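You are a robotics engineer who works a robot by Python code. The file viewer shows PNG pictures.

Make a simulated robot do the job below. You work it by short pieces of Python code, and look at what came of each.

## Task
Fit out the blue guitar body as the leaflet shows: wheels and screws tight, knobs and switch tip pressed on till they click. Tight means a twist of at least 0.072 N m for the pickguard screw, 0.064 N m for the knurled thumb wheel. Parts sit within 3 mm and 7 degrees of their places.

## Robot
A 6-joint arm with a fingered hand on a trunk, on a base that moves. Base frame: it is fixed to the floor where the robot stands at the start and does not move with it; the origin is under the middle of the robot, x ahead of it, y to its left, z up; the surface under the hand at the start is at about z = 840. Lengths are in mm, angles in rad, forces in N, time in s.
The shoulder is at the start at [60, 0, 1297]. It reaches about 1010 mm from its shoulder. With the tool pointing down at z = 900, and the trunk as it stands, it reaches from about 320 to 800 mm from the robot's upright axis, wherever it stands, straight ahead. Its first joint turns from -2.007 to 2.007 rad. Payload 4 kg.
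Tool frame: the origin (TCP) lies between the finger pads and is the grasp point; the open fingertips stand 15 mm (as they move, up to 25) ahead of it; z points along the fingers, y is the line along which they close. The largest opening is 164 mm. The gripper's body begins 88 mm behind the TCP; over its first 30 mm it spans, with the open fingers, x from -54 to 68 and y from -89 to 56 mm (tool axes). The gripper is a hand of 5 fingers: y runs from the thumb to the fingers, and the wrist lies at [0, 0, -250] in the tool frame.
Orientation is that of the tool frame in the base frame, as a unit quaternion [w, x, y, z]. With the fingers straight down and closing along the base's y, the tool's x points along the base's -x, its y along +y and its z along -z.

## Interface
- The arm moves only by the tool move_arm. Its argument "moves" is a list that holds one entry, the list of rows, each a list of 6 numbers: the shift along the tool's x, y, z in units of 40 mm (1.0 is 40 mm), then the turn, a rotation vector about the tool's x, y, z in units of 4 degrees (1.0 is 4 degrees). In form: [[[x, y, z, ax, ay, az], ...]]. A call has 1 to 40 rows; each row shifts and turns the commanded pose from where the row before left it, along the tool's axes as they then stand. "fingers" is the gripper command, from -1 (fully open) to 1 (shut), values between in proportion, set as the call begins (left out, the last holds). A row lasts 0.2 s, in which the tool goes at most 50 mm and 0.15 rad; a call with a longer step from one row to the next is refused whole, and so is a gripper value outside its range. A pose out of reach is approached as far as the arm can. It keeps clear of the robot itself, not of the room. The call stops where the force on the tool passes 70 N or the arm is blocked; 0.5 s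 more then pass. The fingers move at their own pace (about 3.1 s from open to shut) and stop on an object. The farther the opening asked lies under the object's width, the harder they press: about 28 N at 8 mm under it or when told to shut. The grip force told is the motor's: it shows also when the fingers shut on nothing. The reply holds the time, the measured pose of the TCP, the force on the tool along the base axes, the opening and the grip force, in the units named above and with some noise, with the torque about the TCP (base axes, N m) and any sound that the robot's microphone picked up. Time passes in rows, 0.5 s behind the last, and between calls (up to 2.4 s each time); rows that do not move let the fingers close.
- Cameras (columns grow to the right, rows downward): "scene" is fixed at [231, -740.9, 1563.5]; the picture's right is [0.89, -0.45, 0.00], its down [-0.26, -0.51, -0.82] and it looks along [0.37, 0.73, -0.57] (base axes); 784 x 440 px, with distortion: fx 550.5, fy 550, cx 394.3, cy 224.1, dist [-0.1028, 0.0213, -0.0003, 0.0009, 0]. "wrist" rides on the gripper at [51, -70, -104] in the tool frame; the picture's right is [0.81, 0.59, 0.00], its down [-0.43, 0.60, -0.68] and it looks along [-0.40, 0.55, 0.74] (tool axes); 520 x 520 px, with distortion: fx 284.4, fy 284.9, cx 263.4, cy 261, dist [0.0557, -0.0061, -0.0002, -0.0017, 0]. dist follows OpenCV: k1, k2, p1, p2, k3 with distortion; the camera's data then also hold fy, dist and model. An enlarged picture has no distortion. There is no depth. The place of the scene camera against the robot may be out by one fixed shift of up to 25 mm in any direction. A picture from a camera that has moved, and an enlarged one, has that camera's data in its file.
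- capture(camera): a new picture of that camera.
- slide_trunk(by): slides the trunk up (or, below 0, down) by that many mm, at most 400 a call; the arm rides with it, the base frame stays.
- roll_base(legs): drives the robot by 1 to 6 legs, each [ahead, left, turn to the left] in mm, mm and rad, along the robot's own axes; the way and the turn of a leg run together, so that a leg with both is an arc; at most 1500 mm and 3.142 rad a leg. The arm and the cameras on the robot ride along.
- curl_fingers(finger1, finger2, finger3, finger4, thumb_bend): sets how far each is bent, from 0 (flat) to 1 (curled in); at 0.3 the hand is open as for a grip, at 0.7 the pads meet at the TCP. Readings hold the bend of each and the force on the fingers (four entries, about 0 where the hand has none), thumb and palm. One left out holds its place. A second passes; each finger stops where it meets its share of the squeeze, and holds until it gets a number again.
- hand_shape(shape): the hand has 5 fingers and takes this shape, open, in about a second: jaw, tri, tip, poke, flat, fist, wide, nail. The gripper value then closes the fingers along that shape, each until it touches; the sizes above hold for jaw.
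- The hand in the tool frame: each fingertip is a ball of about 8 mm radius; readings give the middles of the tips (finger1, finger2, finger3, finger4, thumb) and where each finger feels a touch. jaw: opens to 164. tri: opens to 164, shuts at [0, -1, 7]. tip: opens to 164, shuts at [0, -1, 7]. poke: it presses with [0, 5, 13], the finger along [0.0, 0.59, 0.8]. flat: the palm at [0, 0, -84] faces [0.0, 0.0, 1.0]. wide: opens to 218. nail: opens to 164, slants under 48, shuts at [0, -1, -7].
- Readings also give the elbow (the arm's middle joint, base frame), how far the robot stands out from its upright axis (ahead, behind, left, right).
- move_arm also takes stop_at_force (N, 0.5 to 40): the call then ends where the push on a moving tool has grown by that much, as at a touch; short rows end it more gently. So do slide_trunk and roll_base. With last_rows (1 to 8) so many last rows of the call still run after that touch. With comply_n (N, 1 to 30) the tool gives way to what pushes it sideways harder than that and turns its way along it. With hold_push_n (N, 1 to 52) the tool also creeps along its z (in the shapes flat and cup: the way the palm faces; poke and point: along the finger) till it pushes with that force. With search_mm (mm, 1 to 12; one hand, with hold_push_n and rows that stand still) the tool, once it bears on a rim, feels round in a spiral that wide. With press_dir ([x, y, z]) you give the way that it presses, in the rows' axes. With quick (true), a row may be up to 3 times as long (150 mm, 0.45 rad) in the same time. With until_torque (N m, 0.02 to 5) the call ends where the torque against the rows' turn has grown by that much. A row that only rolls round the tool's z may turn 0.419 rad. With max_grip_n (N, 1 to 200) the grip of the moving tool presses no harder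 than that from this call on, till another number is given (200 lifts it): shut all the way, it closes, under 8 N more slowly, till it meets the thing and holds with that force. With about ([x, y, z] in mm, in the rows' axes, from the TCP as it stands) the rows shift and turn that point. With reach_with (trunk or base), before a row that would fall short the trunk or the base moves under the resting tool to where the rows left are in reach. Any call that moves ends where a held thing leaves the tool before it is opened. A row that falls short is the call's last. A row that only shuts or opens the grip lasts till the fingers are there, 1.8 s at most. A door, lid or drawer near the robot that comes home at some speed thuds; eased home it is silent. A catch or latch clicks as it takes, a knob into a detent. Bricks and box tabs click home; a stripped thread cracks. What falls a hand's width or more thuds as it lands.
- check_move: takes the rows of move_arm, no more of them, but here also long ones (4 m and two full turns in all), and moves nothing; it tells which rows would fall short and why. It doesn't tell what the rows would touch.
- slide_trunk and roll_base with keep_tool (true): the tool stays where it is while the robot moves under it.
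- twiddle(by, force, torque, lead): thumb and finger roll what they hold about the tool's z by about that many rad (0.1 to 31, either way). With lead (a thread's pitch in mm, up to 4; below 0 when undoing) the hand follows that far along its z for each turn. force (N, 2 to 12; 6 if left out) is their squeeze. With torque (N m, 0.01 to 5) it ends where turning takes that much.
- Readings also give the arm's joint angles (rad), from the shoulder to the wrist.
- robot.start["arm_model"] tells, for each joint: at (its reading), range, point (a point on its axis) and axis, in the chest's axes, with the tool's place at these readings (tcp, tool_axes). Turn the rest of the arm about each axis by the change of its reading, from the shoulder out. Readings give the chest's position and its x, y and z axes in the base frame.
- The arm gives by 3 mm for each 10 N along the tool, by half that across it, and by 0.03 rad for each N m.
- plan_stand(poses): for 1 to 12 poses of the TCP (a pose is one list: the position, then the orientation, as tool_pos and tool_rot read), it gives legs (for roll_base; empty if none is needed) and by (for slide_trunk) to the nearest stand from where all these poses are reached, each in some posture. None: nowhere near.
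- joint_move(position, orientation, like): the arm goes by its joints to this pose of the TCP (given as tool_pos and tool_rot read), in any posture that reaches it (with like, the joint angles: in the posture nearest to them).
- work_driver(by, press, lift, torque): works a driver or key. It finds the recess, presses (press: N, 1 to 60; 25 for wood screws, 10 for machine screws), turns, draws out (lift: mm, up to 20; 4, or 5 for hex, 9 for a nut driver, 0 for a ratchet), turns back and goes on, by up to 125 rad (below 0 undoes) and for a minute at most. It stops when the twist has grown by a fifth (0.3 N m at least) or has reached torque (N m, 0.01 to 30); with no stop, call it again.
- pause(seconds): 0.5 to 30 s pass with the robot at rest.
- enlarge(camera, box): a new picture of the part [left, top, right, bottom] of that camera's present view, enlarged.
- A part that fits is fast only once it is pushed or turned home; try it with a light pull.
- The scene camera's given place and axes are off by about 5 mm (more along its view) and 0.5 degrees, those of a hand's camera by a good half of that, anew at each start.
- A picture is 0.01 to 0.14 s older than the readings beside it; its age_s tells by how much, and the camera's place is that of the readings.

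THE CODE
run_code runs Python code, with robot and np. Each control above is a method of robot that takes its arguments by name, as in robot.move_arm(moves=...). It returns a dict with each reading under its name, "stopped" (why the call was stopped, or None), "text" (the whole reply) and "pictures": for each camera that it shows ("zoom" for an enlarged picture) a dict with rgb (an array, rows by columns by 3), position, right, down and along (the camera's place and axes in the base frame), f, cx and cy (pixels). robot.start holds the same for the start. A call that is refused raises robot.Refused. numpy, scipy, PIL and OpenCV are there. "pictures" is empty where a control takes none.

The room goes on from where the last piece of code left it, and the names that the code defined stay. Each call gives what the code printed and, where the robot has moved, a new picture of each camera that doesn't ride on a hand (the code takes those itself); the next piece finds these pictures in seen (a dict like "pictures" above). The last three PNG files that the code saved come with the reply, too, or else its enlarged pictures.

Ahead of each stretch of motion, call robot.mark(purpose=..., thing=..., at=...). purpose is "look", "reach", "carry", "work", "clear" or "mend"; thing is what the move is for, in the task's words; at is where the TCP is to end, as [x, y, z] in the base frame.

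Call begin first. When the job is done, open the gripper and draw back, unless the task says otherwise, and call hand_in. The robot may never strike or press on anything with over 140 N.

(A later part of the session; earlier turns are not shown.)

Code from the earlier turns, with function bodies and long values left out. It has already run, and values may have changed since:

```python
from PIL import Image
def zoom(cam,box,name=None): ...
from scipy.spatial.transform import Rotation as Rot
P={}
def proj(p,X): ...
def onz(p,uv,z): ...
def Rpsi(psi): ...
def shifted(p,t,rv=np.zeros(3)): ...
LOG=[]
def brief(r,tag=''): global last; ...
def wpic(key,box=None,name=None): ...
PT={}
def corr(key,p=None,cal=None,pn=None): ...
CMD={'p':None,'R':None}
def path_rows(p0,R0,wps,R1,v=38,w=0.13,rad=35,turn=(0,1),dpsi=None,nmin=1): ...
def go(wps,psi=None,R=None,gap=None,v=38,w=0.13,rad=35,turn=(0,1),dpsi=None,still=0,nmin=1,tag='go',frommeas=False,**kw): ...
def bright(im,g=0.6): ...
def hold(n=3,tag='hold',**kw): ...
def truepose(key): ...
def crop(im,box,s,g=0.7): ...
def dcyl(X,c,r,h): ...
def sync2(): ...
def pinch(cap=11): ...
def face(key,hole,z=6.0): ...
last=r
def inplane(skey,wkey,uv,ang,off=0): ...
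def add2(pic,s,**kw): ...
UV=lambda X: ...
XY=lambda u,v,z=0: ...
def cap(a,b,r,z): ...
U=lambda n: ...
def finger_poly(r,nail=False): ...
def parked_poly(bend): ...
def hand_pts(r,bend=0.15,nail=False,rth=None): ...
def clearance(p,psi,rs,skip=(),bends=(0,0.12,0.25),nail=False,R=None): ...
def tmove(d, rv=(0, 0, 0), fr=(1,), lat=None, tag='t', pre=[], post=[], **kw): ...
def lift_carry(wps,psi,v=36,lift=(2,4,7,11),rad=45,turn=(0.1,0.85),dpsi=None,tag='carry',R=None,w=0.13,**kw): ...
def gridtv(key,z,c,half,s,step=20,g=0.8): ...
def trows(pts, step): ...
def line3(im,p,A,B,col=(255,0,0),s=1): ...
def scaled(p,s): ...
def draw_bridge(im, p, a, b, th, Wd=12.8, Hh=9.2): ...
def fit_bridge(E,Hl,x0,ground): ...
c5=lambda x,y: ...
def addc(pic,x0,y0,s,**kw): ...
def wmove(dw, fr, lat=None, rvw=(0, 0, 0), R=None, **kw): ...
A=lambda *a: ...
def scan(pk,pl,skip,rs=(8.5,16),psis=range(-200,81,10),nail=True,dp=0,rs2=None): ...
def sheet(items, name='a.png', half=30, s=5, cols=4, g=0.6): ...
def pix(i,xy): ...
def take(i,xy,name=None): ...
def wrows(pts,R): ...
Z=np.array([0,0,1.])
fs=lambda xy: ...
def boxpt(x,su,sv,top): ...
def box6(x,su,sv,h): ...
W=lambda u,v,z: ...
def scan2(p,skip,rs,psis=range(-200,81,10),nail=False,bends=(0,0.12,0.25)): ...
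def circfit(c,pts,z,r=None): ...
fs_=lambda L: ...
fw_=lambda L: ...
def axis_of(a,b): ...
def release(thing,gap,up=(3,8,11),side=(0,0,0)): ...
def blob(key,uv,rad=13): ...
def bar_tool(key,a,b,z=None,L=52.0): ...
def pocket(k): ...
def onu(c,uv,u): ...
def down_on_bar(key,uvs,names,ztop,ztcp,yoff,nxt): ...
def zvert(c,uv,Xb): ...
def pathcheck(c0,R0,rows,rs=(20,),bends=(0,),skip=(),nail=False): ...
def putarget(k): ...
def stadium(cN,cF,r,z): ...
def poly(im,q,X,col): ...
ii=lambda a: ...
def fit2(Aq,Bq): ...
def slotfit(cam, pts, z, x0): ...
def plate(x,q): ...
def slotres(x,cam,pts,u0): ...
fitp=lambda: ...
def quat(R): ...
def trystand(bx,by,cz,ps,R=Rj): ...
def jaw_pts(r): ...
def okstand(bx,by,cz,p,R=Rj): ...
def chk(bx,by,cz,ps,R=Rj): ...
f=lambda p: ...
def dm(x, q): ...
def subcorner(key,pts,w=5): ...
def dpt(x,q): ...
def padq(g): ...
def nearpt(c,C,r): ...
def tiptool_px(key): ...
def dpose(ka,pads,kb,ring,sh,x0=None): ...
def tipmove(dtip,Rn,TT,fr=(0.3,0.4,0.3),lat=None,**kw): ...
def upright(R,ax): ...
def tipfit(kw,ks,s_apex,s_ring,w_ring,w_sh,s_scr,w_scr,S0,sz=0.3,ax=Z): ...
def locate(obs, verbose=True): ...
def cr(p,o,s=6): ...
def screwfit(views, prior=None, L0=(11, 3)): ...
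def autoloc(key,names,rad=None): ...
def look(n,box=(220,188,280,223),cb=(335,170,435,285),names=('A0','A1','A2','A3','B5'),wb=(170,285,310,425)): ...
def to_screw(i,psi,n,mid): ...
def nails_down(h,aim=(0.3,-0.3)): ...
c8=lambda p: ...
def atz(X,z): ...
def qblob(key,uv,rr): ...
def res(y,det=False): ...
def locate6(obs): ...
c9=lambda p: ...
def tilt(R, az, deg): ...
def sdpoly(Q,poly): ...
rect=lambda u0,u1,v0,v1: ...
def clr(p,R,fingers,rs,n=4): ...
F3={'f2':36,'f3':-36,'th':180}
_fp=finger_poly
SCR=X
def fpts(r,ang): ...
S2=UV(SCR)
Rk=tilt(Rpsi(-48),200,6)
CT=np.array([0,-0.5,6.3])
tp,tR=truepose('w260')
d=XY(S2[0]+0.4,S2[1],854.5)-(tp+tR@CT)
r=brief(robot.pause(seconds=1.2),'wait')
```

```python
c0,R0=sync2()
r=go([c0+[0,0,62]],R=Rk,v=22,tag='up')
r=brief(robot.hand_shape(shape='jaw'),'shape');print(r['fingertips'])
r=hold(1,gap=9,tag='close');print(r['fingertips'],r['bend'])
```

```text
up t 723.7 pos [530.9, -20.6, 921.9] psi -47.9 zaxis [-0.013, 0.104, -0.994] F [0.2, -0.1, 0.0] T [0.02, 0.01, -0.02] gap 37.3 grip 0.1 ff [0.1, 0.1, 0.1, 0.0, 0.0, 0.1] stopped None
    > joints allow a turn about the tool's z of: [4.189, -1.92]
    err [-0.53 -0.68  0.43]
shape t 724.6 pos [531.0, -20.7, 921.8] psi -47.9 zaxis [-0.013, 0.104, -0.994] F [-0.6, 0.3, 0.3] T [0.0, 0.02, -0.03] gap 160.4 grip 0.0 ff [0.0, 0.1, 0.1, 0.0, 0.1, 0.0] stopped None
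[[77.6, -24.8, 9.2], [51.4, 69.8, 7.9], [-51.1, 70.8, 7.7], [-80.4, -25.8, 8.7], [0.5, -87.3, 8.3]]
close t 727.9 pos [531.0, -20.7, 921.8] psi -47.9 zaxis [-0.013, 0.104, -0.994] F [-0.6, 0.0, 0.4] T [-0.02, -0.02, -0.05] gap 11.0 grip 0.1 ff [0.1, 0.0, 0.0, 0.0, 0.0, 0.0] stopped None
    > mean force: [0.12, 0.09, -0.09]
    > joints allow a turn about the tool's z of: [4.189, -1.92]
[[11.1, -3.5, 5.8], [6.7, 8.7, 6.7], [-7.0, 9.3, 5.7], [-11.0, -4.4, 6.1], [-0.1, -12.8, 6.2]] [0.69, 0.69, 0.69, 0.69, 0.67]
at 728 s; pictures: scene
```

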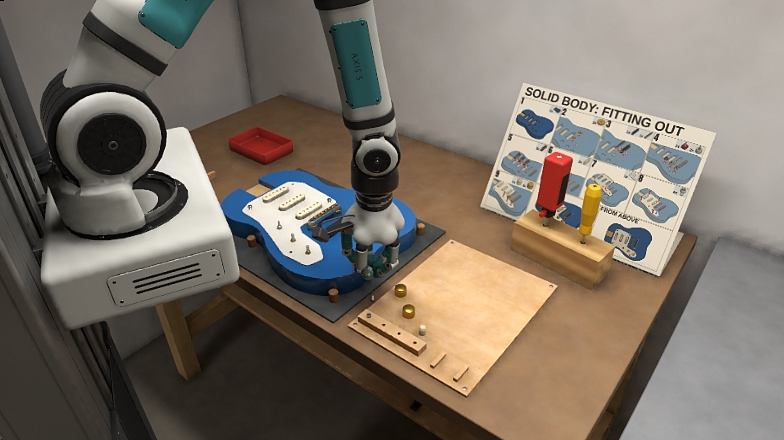

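```python
r=brief(robot.curl_fingers(finger4=0.87),'tuck');print(r['fingertips'],r['bend'])
Rk=tilt(Rpsi(-48),195,6);CT=np.array([0,-0.9,6.3]);PK=XY(S2[0]+0.3,S2[1],849.0)-Rk@CT
CMD['p']=None;sync2()
r=go([PK+W(-2,0,35),PK+W(0,0,16)],R=Rk,v=14,rad=15,tag='over',max_grip_n=8);print(r['fingertips'],r['bend'])
wpic('w263_b',(30,60,190,220),'a.png');wpic('w263_a',(225,185,295,255));Image.fromarray(bright(P['w263_a']['rgb'],0.55)).save('c.png')
P['s263']=zoom('scene',(343,276,403,311),'b.png')
print(proj(corr('w263_b'),PT['sc1']),proj(corr('w263_b'),np.r_[PT['sc2'][:2],858.6]),proj(corr('w263_a'),SCR))
```

```text
tuck t 729.2 pos [531.0, -20.7, 921.8] psi -47.9 zaxis [-0.013, 0.104, -0.994] F [-0.2, 0.2, -0.2] T [-0.03, 0.01, -0.01] gap 0.1 grip 0.0 ff [0.1, 0.0, 0.0, 0.1, 0.0, 0.1] stopped None
    > mean force: [0.25, -0.06, 0.04]
[[12.4, -3.7, 7.6], [8.2, 10.0, 6.9], [-8.3, 10.5, 7.2], [14.4, 5.4, -18.0], [-0.4, -12.6, 6.5]] [0.67, 0.67, 0.67, 0.85, 0.68]
over t 730.8 pos [532.7, -21.5, 872.8] psi -47.9 zaxis [-0.013, 0.104, -0.994] F [-0.1, -0.3, -1.1] T [0.01, 0.04, -0.02] gap 0.1 grip 0.1 ff [0.0, 0.0, 0.1, 0.0, 0.0, 0.1] stopped None
    > joints allow a turn about the tool's z of: [4.538, -1.571]
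    err [ 0.96 -1.08  1.48]
[[12.4, -3.7, 7.6], [8.2, 10.0, 6.9], [-8.3, 10.5, 7.2], [14.5, 5.5, -20.0], [-0.4, -12.6, 6.5]] [0.67, 0.67, 0.67, 0.87, 0.68]
[282.56 339.54] [ 53.85 417.01] [201.12 290.5 ]
at 731 s; pictures: scene, a.png, c.png, b.png
```

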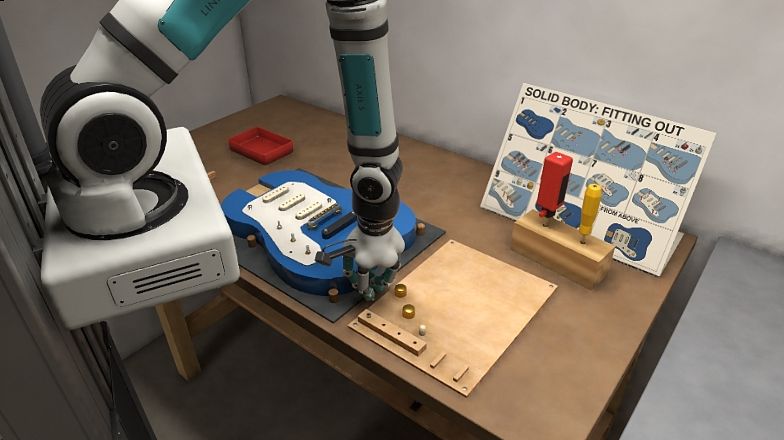

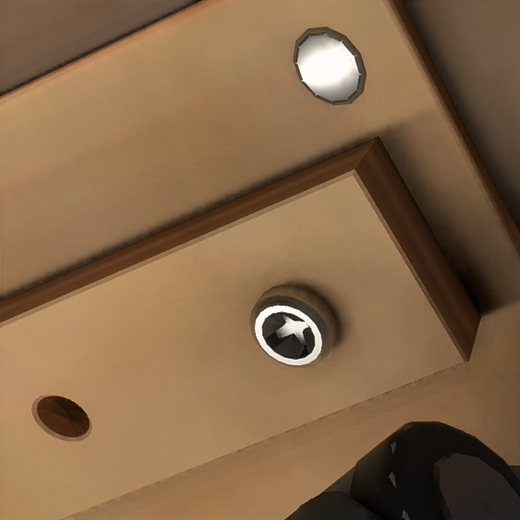

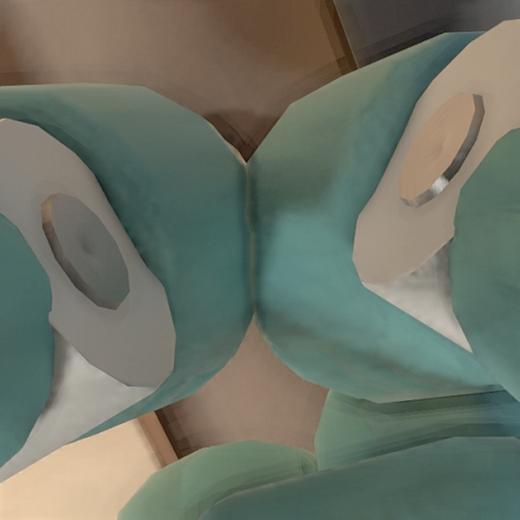

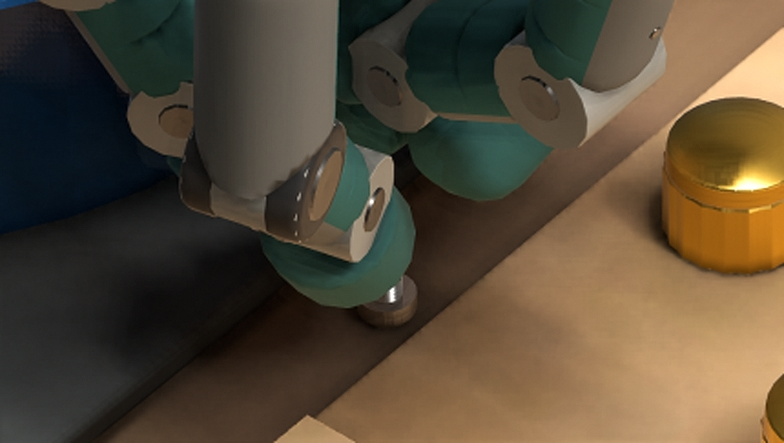

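```python
tp,tR=locate([('w263_b',(288,334.5),PT['sc1']),('w263_b',(61.5,418),np.r_[PT['sc2'][:2],858.6])])
CT=np.array([-0.2,-1.6,6.7])
d=XY(S2[0]+0.2,S2[1]-0.3,848.0)-(tp+tR@CT);print(UV(d))
dz=-d[2];fr=np.array([2.5,3.5,dz-13.5,2,1.5,1.2,1,1,0.8])/dz
r=wmove(d,fr=fr,lat=(0.7,0.3),stop_at_force=2.0,tag='down');print(r['fingertips'])
wpic('w264_b',(30,70,190,230),'a.png');wpic('w264_a',(225,205,295,275));Image.fromarray(bright(P['w264_a']['rgb'],0.55)).save('c.png')
P['s264']=zoom('scene',(343,276,403,311),'b.png')
print(proj(corr('w264_b'),PT['sc1']),proj(corr('w264_b'),np.r_[PT['sc2'][:2],858.6]),proj(corr('w264_a'),SCR))
```

```text
true TCP [-244.09  472.69  871.2 ] shift [ 0.12 -0.63  0.38] res 0.93
[  0.29   0.43 -16.43]
down t 732.7 pos [532.7, -19.0, 860.3] psi -47.9 zaxis [-0.013, 0.104, -0.994] F [0.2, -0.3, -0.4] T [0.0, 0.04, 0.0] gap 0.0 grip 0.1 ff [0.0, 0.0, 0.1, 0.1, 0.0, 0.1] stopped stopped in row 7: the force on the tool changed by as much as was asked; the commanded pose now lies on the row's line, as far along as the tool got
    > joints allow a turn about the tool's z of: [4.538, -1.571]
    > stopped in row 7: the force on the tool changed by as much as was asked; the commanded pose now lies on the row's line, as far along as the tool got
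[[11.5, -3.6, 7.0], [7.3, 10.1, 6.9], [-8.3, 10.5, 7.2], [14.5, 5.5, -20.0], [-0.4, -12.6, 6.5]]
[258.93 362.15] [ 15.15 441.76] [221.37 257.03]
at 733 s; pictures: scene, a.png, c.png, b.png
```

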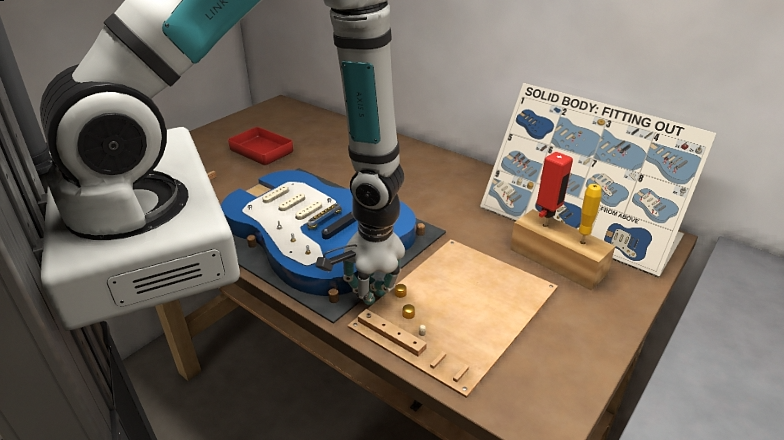

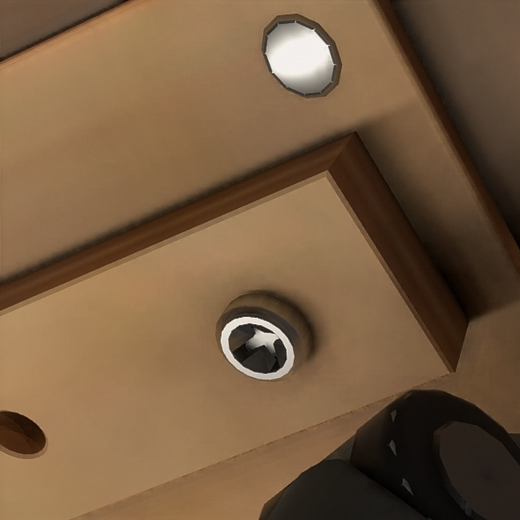

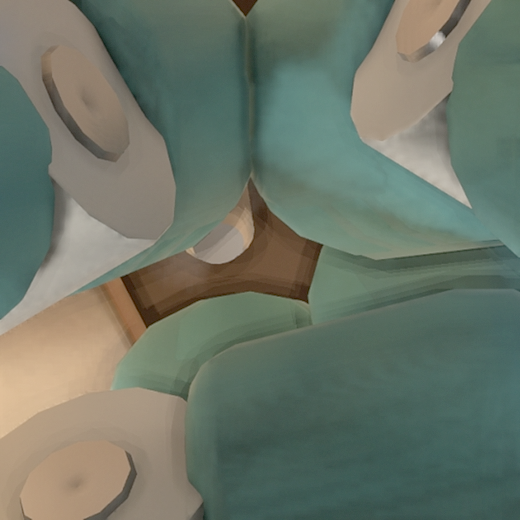

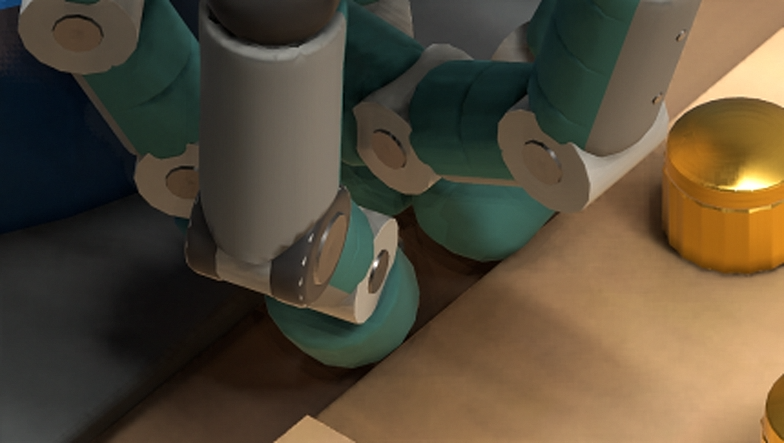

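```python
tp,tR=locate([('w264_b',(257.5,348.5),PT['sc1']),('w264_b',(21,434.5),np.r_[PT['sc2'][:2],858.6])])
for q in last['fingertips']: print(UV(tp+tR@np.array(q)))
sh=tp-truepose('w264_a')[0];X=onz(shifted(corr('w264_a'),sh,np.zeros(3)),np.array((218,238.)),852.4);print('top',UV(X),tR.T@(X-tp))
def fpts(r,ang):
    pl=_fp(r,False).copy();zt=6.8;pl[3,1]=zt
    q=np.vstack([np.linspace(pl[i],pl[i+1],9) for i in range(3)]);a=np.radians(ang);er=np.array([np.sin(a),np.cos(a),0]);et=np.array([np.cos(a),-np.sin(a),0])
    X=np.outer(q[:,0],er)+np.outer(q[:,1],[0,0,1.]);rad=np.r_[np.full(18,10.5),np.linspace(9.5,7.8,9)]
    nl=[er*(r-0.5)+et*w+np.array([0,0,zt+8.8]) for w in(-3.5,0,3.5)]
    return np.vstack([X,nl]),np.r_[rad,[0.6]*3]
print(clr(tp-[0,0,1.5],tR,dict(F3,f1=108),(12.8,),8))
```

```text
true TCP [-243.38  472.47  860.61] shift [0.17 0.43 2.03] res 0.99
[-232.77  465.87  854.43]
[-232.8   480.19  855.  ]
[-247.5   485.17  853.37]
[-229.99  472.79  882.09]
[-246.76  460.76  853.35]
top [-243.72  472.46  852.4 ] [-1.04 -0.61  8.13]
[('f1', 'mat', 2.4, 27, 12.8), ('f2', 'body', 2.7, 12, 12.8), ('f2', 'mat', 2.7, 29, 12.8), ('th', 'tray', 2.7, 26, 12.8), ('f3', 'tray', 2.9, 26, 12.8), ('th', 'table', 4.2, 29, 12.8), ('f3', 'table', 4.9, 27, 12.8), ('f1', 'body', 4.9, 12, 12.8)]
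at 733 s; pictures: none, as the robot has not moved
```

```python
tp=tp.copy();tp[2]=858.9
Rk=tilt(Rpsi(-53.5),180,16);M=np.array([-2.4,-2.2,6.8]);SX=np.array([-243.9,472.2])
for zc in(848.5,847.5): print(clr(XY(*SX,zc)-Rk@M,Rk,dict(F3,f1=108),(12.8,),5))
d=XY(*SX,852.0)-(tp+tR@M);print(UV(d))
r=tipmove(d,Rk,M,fr=(0.25,0.25,0.25,0.25),tag='lean');print(r['fingertips'],r['joint angles'])
wpic('w265_b',(30,70,190,230),'a.png');wpic('w265_a',(225,205,295,275));Image.fromarray(bright(P['w265_a']['rgb'],0.55)).save('c.png')
P['s265']=zoom('scene',(343,276,403,311),'b.png')
print(proj(corr('w265_b'),PT['sc1']),proj(corr('w265_b'),np.r_[PT['sc2'][:2],858.6]),proj(corr('w265_a'),SCR))
```

```text
[('f3', 'table', 0.2, 27, 12.8), ('f3', 'tray', 0.5, 25, 12.8), ('th', 'table', 0.9, 29, 12.8), ('f2', 'mat', 1.2, 28, 12.8), ('f1', 'mat', 1.2, 29, 12.8)]
[('f3', 'table', -0.6, 27, 12.8), ('f3', 'tray', -0.1, 25, 12.8), ('th', 'table', -0.1, 29, 12.8), ('f2', 'mat', 0.4, 28, 12.8), ('f1', 'mat', 0.4, 29, 12.8)]
[1.71 0.91 0.2 ]
lean t 734.0 pos [534.1, -18.9, 860.8] psi -54.0 zaxis [-0.123, 0.244, -0.962] F [0.4, 0.4, -0.2] T [0.0, 0.03, 0.03] gap 0.0 grip 0.2 ff [0.0, 0.1, 0.1, 0.0, 0.0, 0.0] stopped None
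    > joints allow a turn about the tool's z of: [4.363, -1.571]
[[11.5, -3.6, 7.0], [7.3, 10.1, 6.9], [-8.3, 10.5, 7.2], [14.5, 5.5, -20.0], [-0.4, -12.6, 6.5]] [-0.042, 0.874, 0.0, 2.147, 0.843, 0.342, -1.417]
[227.91 385.7 ] [-17.   517.77] [195.91 218.29]
at 734 s; pictures: scene, a.png, c.png, b.png
```

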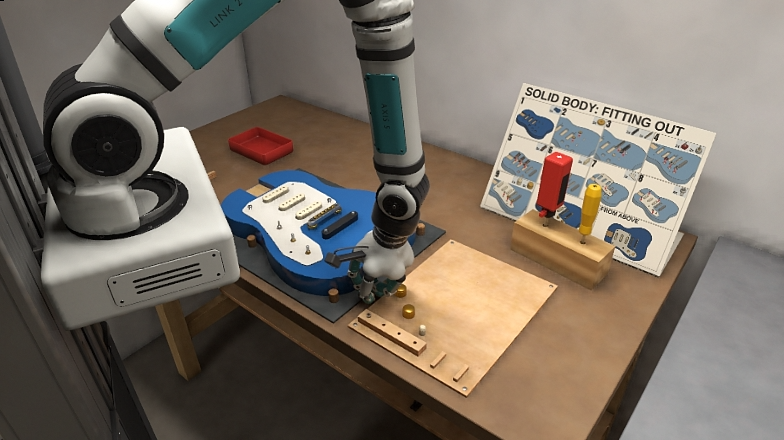

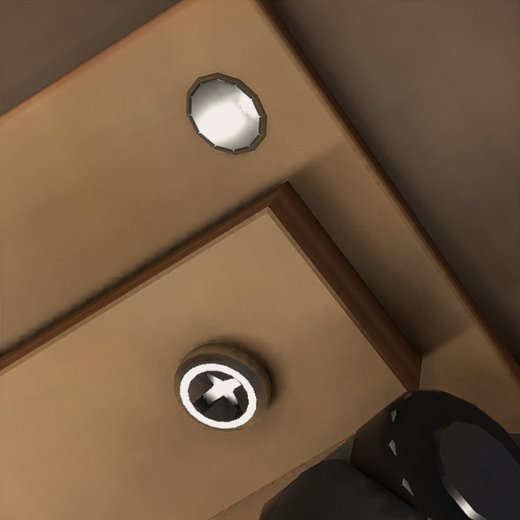

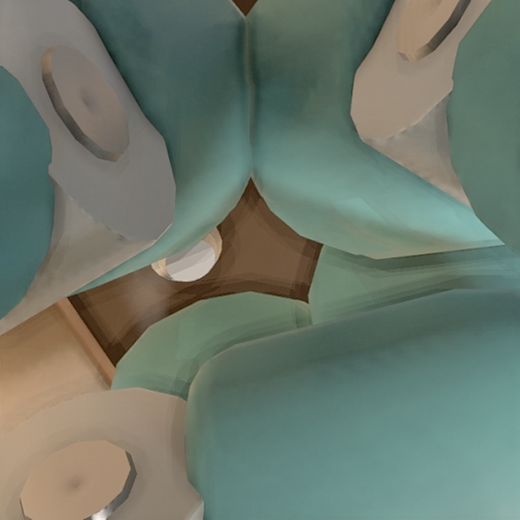

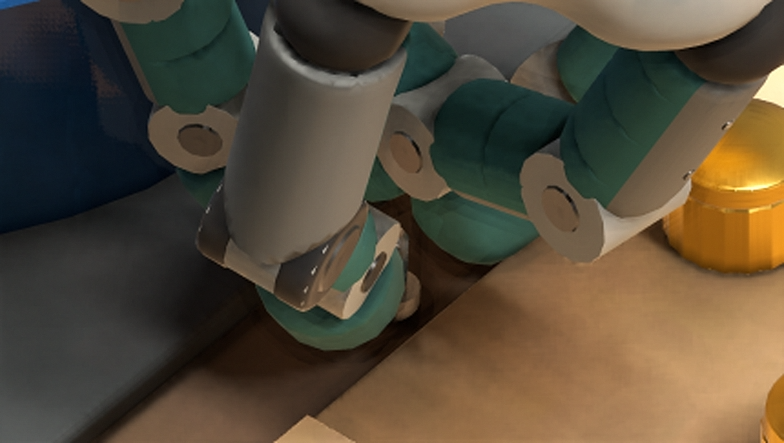

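```python
tp,tR=locate6([('w265_b',(218,396),PT['sc1']),('w265_a',(190,256),SCR)])
for q in last['fingertips']: print(UV(tp+tR@np.array(q)))
print('top in tool',tR.T@(SCR-tp),'M',UV(tp+tR@M),UV(SCR))
```

```text
true TCP [-243.6   474.93  858.05] shift [-0.36  0.68 -1.9  -0.28  1.08  2.35] res 1.87
[-231.52  469.13  854.22]
[-232.93  483.39  853.84]
[-247.5   486.81  849.4 ]
[-234.31  477.62  881.44]
[-244.58  462.62  851.09]
top in tool [-1.34 -3.05  5.36] M [-244.43  473.21  850.76] [-243.98  472.18  852.4 ]
at 734 s; pictures: none, as the robot has not moved
```

```python
r=wmove(W(0.2,-0.4,-3.6),fr=(0.3,0.25,0.25,0.2),lat=(1,),stop_at_force=2.0,tag='down');print(r['fingertips'])
wpic('w266_b',(30,70,190,230),'a.png');wpic('w266_a',(225,205,295,275));Image.fromarray(bright(P['w266_a']['rgb'],0.55)).save('c.png')
P['s266']=zoom('scene',(343,276,403,311),'b.png')
```

```text
down t 735.4 pos [533.4, -18.6, 858.4] psi -54.0 zaxis [-0.118, 0.246, -0.962] F [0.1, 0.2, 0.6] T [-0.01, 0.02, -0.01] gap 0.0 grip 0.0 ff [0.1, 0.0, 0.0, 0.0, 0.0, 0.0] stopped stopped in row 4: the force on the tool changed by as much as was asked; the commanded pose now lies on the row's line, as far along as the tool got
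    > joints allow a turn about the tool's z of: [4.363, -1.571]
    > stopped in row 4: the force on the tool changed by as much as was asked; the commanded pose now lies on the row's line, as far along as the tool got
[[11.5, -3.6, 7.0], [7.3, 10.1, 6.9], [-8.3, 10.5, 7.2], [14.5, 5.5, -20.0], [-0.4, -12.6, 6.5]]
at 736 s; pictures: scene, a.png, c.png, b.png
```

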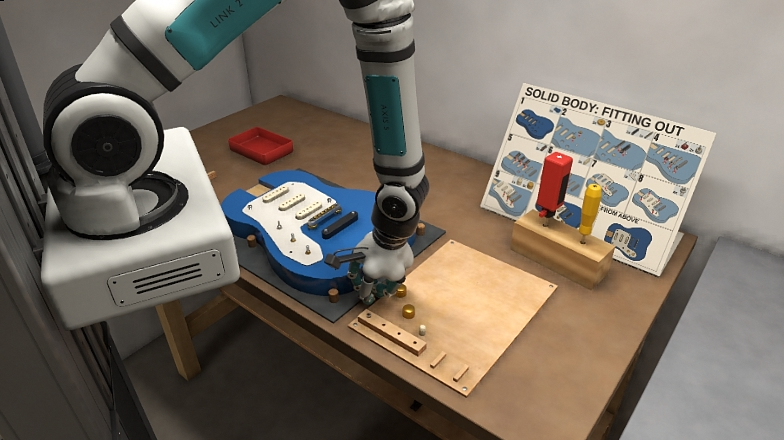

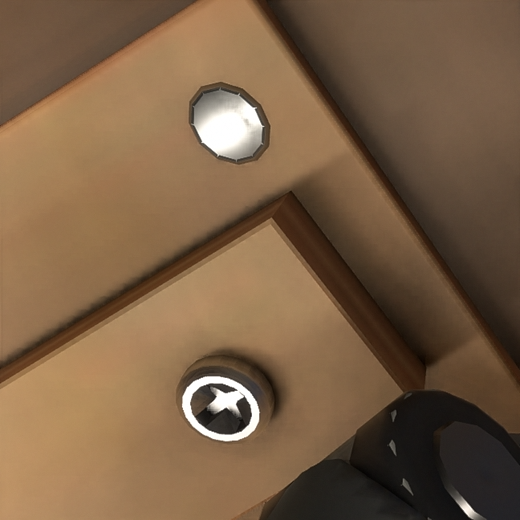

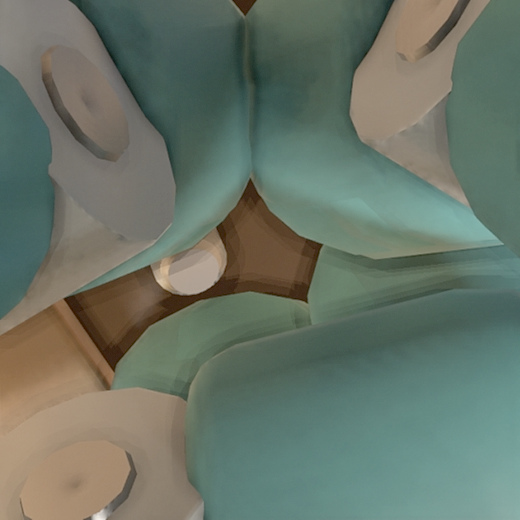

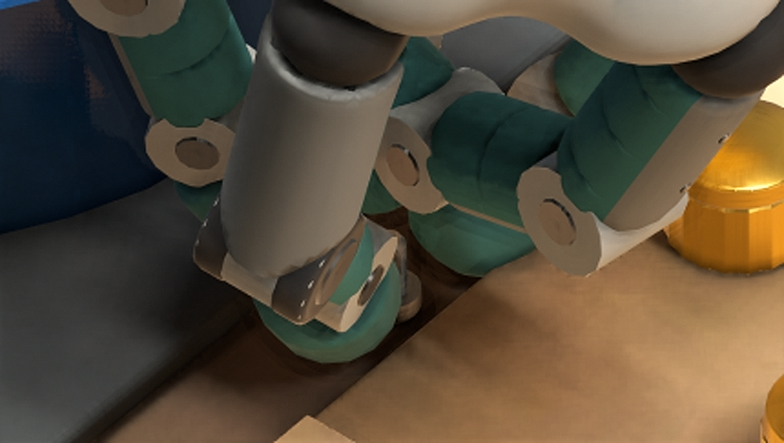

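```python
r=brief(robot.curl_fingers(finger3=0.75),'pinch');print(r['fingertips'],r['bend'])
wpic('w267_a',(225,205,295,275));Image.fromarray(bright(P['w267_a']['rgb'],0.55)).save('c.png')
P['s267']=zoom('scene',(343,276,403,311),'b.png')
```

```text
pinch t 736.8 pos [533.5, -18.7, 858.5] psi -54.0 zaxis [-0.118, 0.246, -0.962] F [0.0, -0.1, 0.7] T [0.01, -0.02, 0.0] gap 0.3 grip 1.6 ff [0.0, 0.0, 2.3, 0.0, 1.4, 0.0] stopped None
    > mean force: [-0.29, -0.39, -0.06]
    > touch: [-, -, [-1.0, 2.0, 4.7], -, [0.2, -6.4, 4.2]]
[[11.5, -3.6, 7.0], [8.1, 10.9, 6.7], [-3.1, 4.4, 2.6], [14.5, 5.5, -20.0], [-0.5, -12.6, 6.6]] [0.67, 0.67, 0.72, 0.87, 0.68]
at 737 s; pictures: scene, c.png, b.png
```

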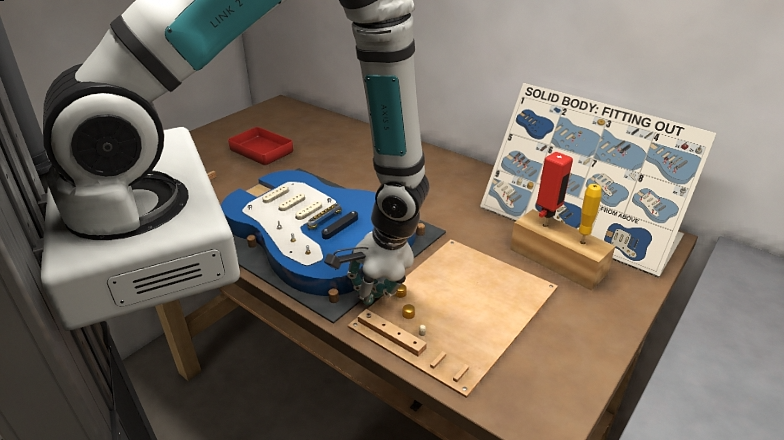

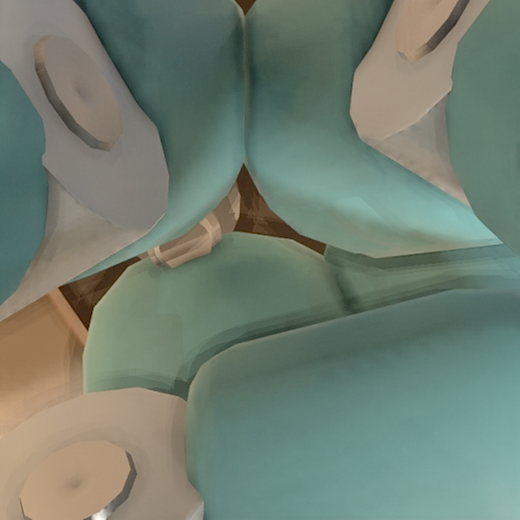

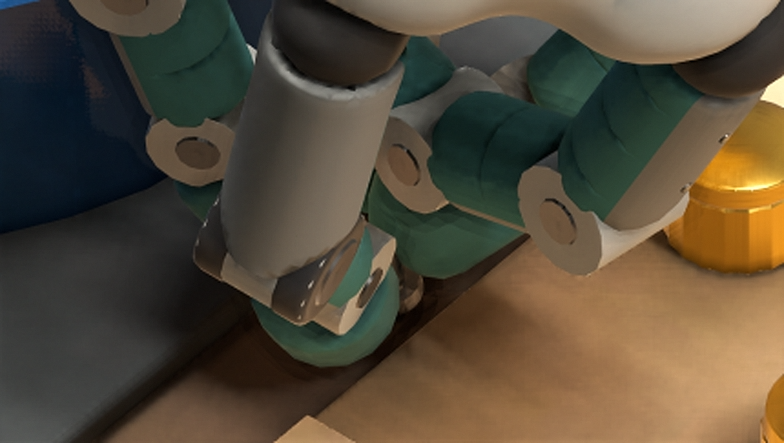

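```python
r=hold(2,tag='settle');print(r['fingertips'],r['bend'])
wpic('w268_a',(235,220,275,260));Image.fromarray(bright(P['w268_a']['rgb'],0.55)).save('c.png')
P['s268']=zoom('scene',(343,276,403,311));Image.fromarray(np.hstack([crop(P[k]['rgb'],(350,220,450,340),5,0.45) for k in('s266','s268')])).save('b.png')
```

```text
settle t 737.8 pos [533.5, -18.7, 858.5] psi -54.0 zaxis [-0.118, 0.246, -0.962] F [-0.1, -0.8, 0.4] T [-0.02, 0.0, -0.04] gap 1.4 grip 2.7 ff [0.0, 0.0, 3.1, 0.0, 2.1, 0.0] stopped stopped in row 2: the held thing left the tool; the commanded pose is now the measured one
    > mean force: [0.02, -0.32, 0.23]
    > touch: [-, -, [1.3, -2.1, 5.2], -, [-0.2, -8.8, 4.7]]
    > joints allow a turn about the tool's z of: [4.363, -1.571]
    > stopped in row 2: the held thing left the tool; the commanded pose is now the measured one
[[11.5, -3.6, 7.0], [8.1, 10.9, 6.7], [-0.7, 0.6, 1.5], [14.5, 5.5, -20.0], [0.1, -15.5, 7.1]] [0.67, 0.67, 0.74, 0.87, 0.68]
at 738 s; pictures: scene, c.png, b.png
```

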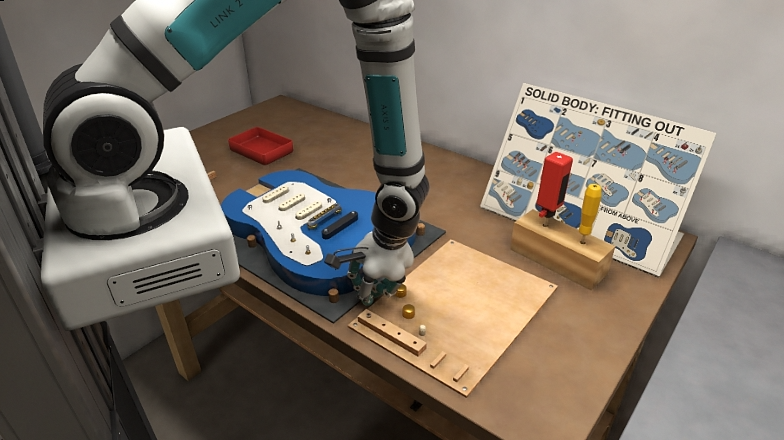

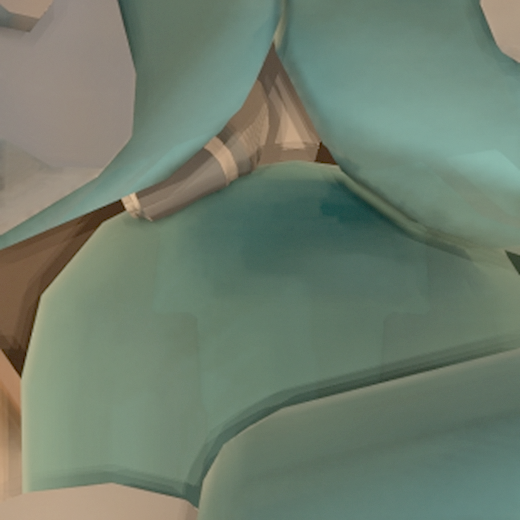

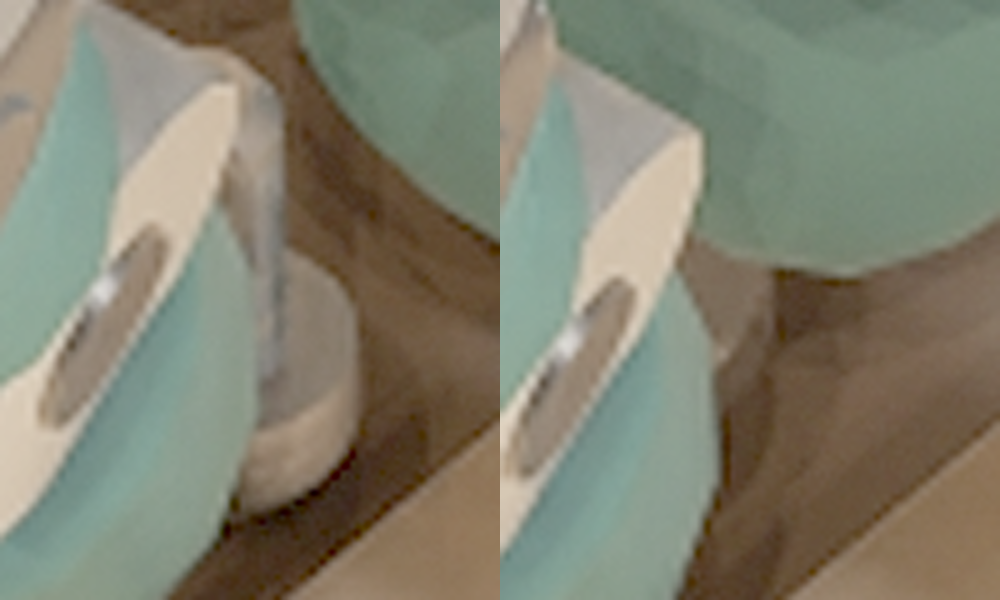

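```python
r=wmove(W(0.5,0,12),fr=np.array([1,2,3,3.5,2.5])/12,tag='lift');print(r['fingertips'],r['bend'])
wpic('w269_a',(235,220,275,260));Image.fromarray(bright(P['w269_a']['rgb'],0.55)).save('c.png')
P['s269']=zoom('scene',(343,276,403,311),'a.png');Image.fromarray(crop(P['s269']['rgb'],(330,170,450,340),5,0.45)).save('b.png')
```

```text
lift t 739.2 pos [533.6, -18.5, 870.7] psi -54.0 zaxis [-0.118, 0.246, -0.962] F [0.2, 0.7, 0.0] T [0.02, -0.01, -0.01] gap 1.9 grip 3.1 ff [0.0, 0.0, 3.4, 0.1, 2.3, 0.0] stopped None
    > touch: [-, -, [0.7, -3.0, 5.3], -, [0.0, -8.6, 6.2]]
    > joints allow a turn about the tool's z of: [4.363, -1.571]
[[11.5, -3.6, 7.0], [8.1, 10.5, 7.2], [0.2, 0.5, 0.6], [14.5, 5.5, -20.0], [-0.3, -15.3, 8.5]] [0.67, 0.67, 0.74, 0.87, 0.68]
at 739 s; pictures: scene, c.png, a.png, b.png
```

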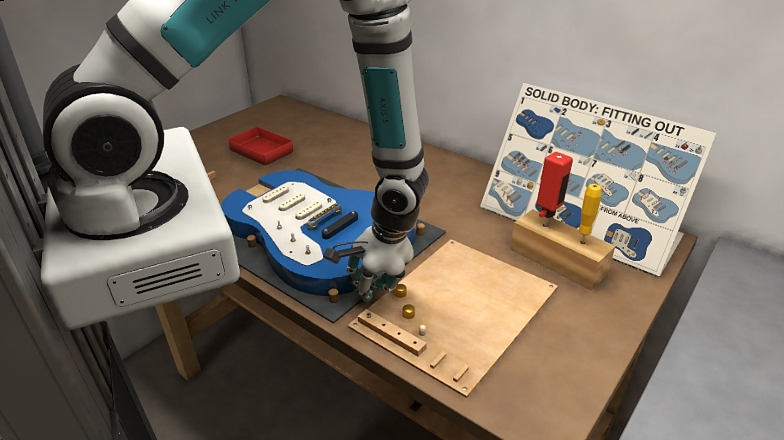

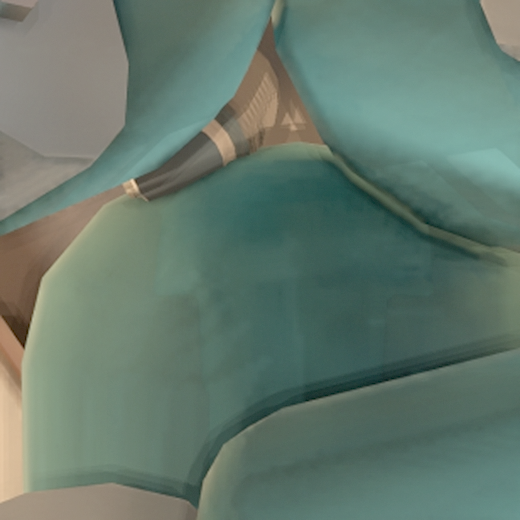

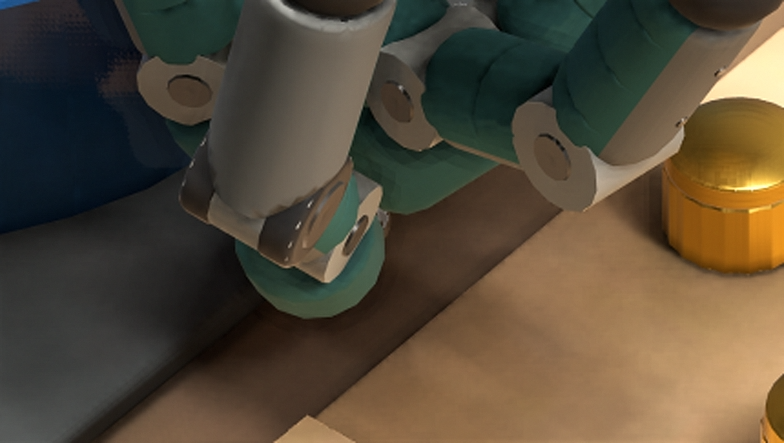

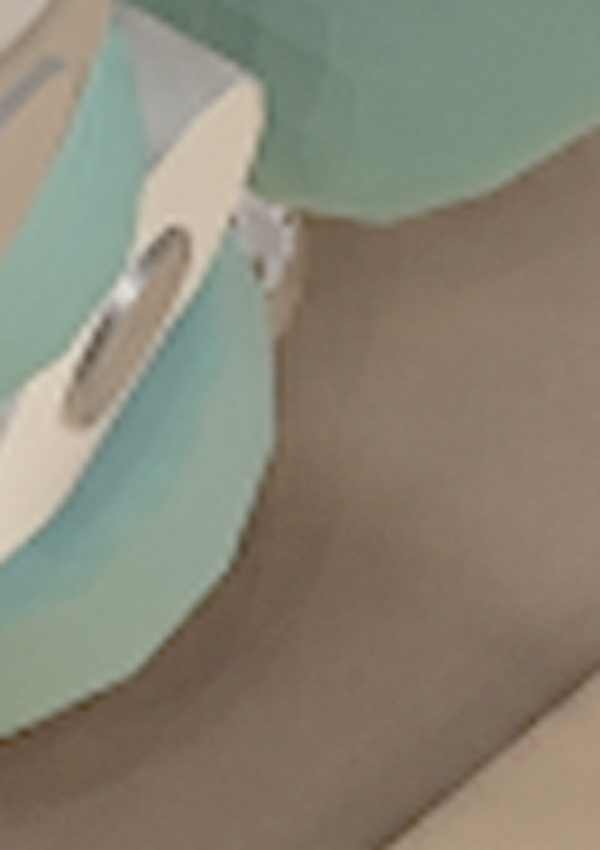

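```python
def Rdown(g,psi):
    # tool orientation in which the tool-frame vector g points straight down, turned like psi
    g=np.array(g,float);g/=np.linalg.norm(g);k=np.cross(g,[0,0,1.]);return Rpsi(psi)@Rot.from_rotvec(k/np.linalg.norm(k)*np.arcsin(np.linalg.norm(k))).as_matrix()
Rs=Rdown((-0.27,0.17,0.95),-110);HT=np.array([-3.3,-2.1,15.3]);SET=XY(-560,392,837.7)
tg=SET+6*Z-Rs@HT
robot.mark(purpose='mend',thing='pickguard screw',at=[float(a) for a in tg-[0,0,5]])
c0,R0=sync2()
wps=[c0+[0,0,28],XY(-420,470,898),np.r_[tg[:2],890],tg]
rows=path_rows(c0,R0,wps,Rs,v=26,w=0.1,rad=30,turn=(0.15,0.8));print(len(rows),robot.check_move(moves=[rows])['text'][:200])
r=go(wps,R=Rs,v=26,w=0.1,rad=30,turn=(0.15,0.8),tag='carry');print(r['fingertips'],r['bend'],r['joint angles'])
wpic('w270_a',(235,220,275,260));Image.fromarray(bright(P['w270_a']['rgb'],0.55)).save('c.png')
print(proj(corr('s201'),SET))
P['s270']=zoom('scene',(468,398,528,433),'a.png')
```

```text
17 every row is in reach
fingertips at the last pose, as now bent (base frame): [[597.0, -329.0, 857.0], [610.0, -337.0, 854.0], [597.0, -343.0, 859.0], [609.0, -338.0, 883.0], [583.0, -336.0, 855.0]]
carry t 743.5 pos [596.0, -343.3, 859.9] psi -108.7 zaxis [-0.069, 0.306, -0.95] F [-1.3, 0.4, 0.3] T [0.02, -0.02, 0.0] gap 2.1 grip 2.9 ff [0.1, 0.0, 3.4, 0.0, 2.3, 0.1] stopped None
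    > touch: [-, -, [1.0, -2.8, 5.2], -, [0.1, -9.4, 4.9]]
    > joints allow a turn about the tool's z of: [3.491, -2.443]
    err [-0.68 -0.    1.16]
[[11.5, -3.6, 7.0], [8.1, 10.5, 7.2], [0.2, 0.5, 0.6], [14.5, 5.5, -20.0], [-0.3, -15.3, 8.5]] [0.67, 0.67, 0.74, 0.87, 0.68] [0.641, 1.049, 0.0, 1.632, 0.312, 0.728, -0.553]
[497.89 416.04]
at 744 s; pictures: scene, c.png, a.png
```

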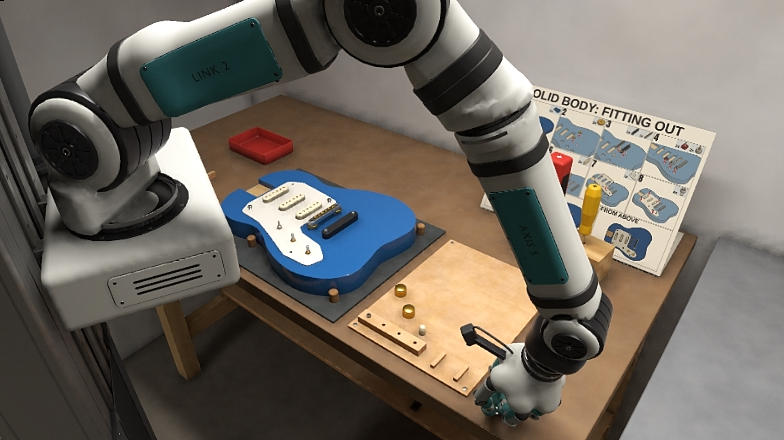

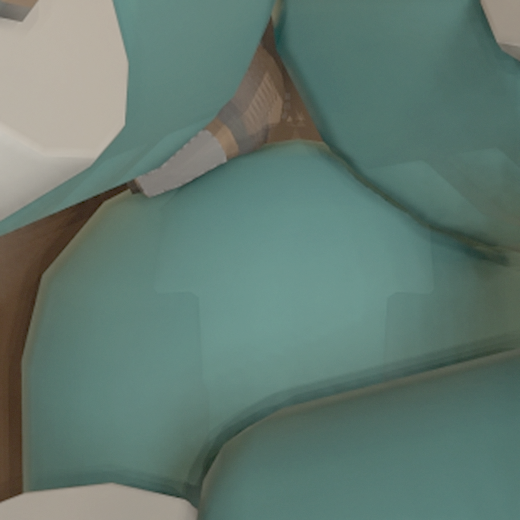

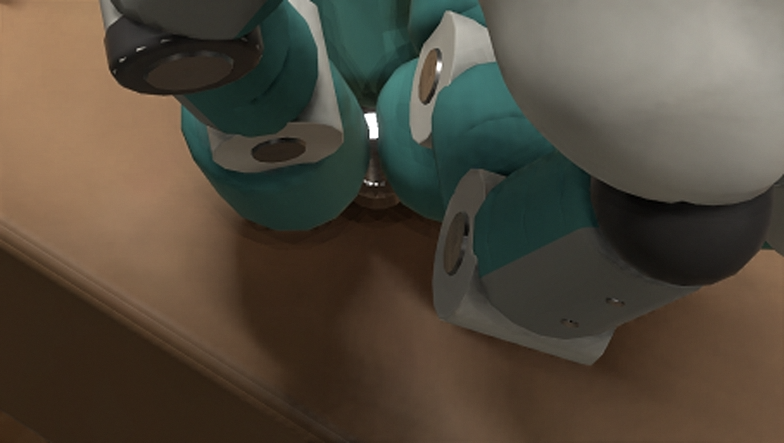

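```python
r=wmove(W(0,0,-7),fr=np.array([1.8,1.5,1.1,0.9,0.9,0.8])/7,stop_at_force=1.8,tag='set');print(r['fingertips'])
P['s271']=zoom('scene',(468,398,528,433),'a.png')
```

```text
set t 744.8 pos [597.0, -342.9, 856.6] psi -108.7 zaxis [-0.069, 0.306, -0.95] F [0.5, 0.5, -0.1] T [-0.01, 0.03, -0.02] gap 1.5 grip 2.4 ff [0.0, 0.1, 2.3, 0.0, 1.4, 0.0] stopped stopped in row 4: the force on the tool changed by as much as was asked; the commanded pose now lies on the row's line, as far along as the tool got
    > touch: [-, -, [0.7, -0.8, 3.6], -, [0.5, -9.0, 5.9]]
    > joints allow a turn about the tool's z of: [3.491, -2.443]
    > stopped in row 4: the force on the tool changed by as much as was asked; the commanded pose now lies on the row's line, as far along as the tool got
[[11.5, -3.6, 7.0], [8.1, 10.5, 7.2], [-1.5, 1.2, 1.5], [14.5, 5.5, -20.0], [0.0, -15.0, 7.2]]
at 745 s; pictures: scene, a.png
```

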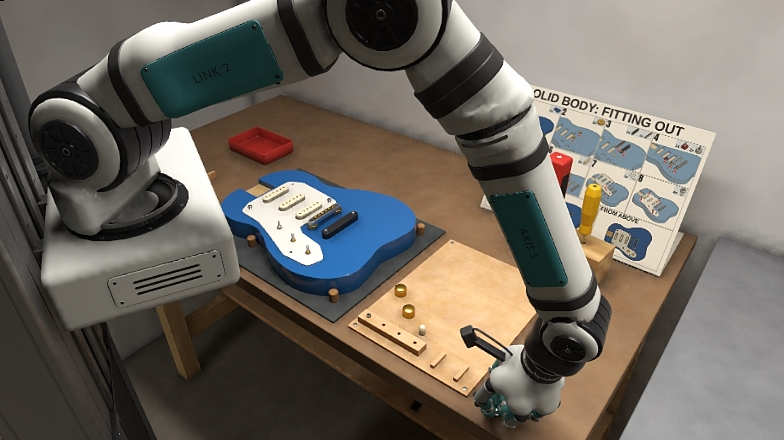

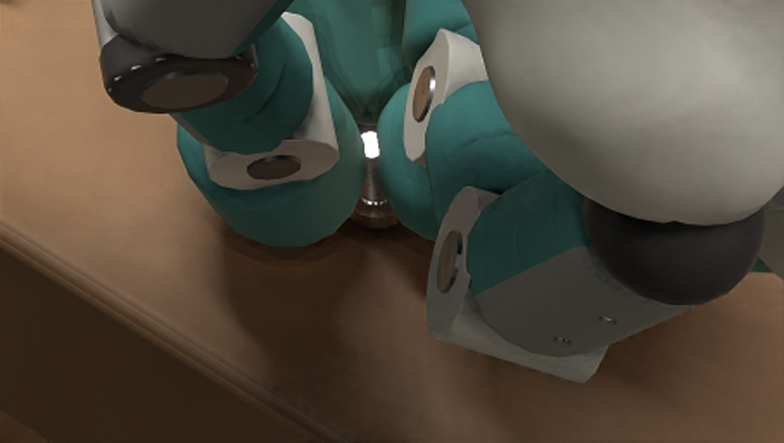

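```python
r=brief(robot.curl_fingers(thumb_bend=0.6,finger3=0.72),'open');print(r['fingertips'],r['bend'])
P['s272']=zoom('scene',(468,398,528,433),'b.png')
r=wmove(W(0.8,-0.8,30),fr=np.array([2,4,7,9,8])/30,lat=(1,),tag='up',max_grip_n=200);print(r['fingertips'],r['bend'])
P['s273']=zoom('scene',(468,398,528,433),'a.png')
wpic('w273',name='c.png')
```

```text
open t 746.1 pos [597.0, -342.9, 856.7] psi -108.7 zaxis [-0.069, 0.306, -0.95] F [-0.3, -0.2, 1.5] T [-0.02, -0.05, -0.01] gap 12.2 grip 0.0 ff [0.1, 0.1, 0.1, 0.0, 0.0, 0.1] stopped None
    > mean force: [0.0, 0.12, 0.68]
[[11.5, -3.6, 7.0], [8.1, 10.5, 7.2], [-1.9, 1.6, 3.1], [14.5, 5.5, -20.0], [0.8, -27.5, 7.7]] [0.68, 0.67, 0.73, 0.87, 0.61]
up t 747.6 pos [596.6, -343.4, 886.3] psi -108.7 zaxis [-0.069, 0.306, -0.95] F [0.0, 0.4, 0.3] T [0.02, -0.03, 0.04] gap 12.1 grip 0.0 ff [0.0, 0.1, 0.0, 0.0, 0.0, 0.0] stopped None
    > joints allow a turn about the tool's z of: [3.491, -2.443]
[[11.5, -3.6, 7.0], [8.1, 10.5, 7.2], [-2.4, 2.6, 4.2], [14.5, 5.5, -20.0], [0.7, -28.1, 5.9]] [0.68, 0.67, 0.72, 0.87, 0.6]
at 748 s; pictures: scene, b.png, a.png, c.png
```

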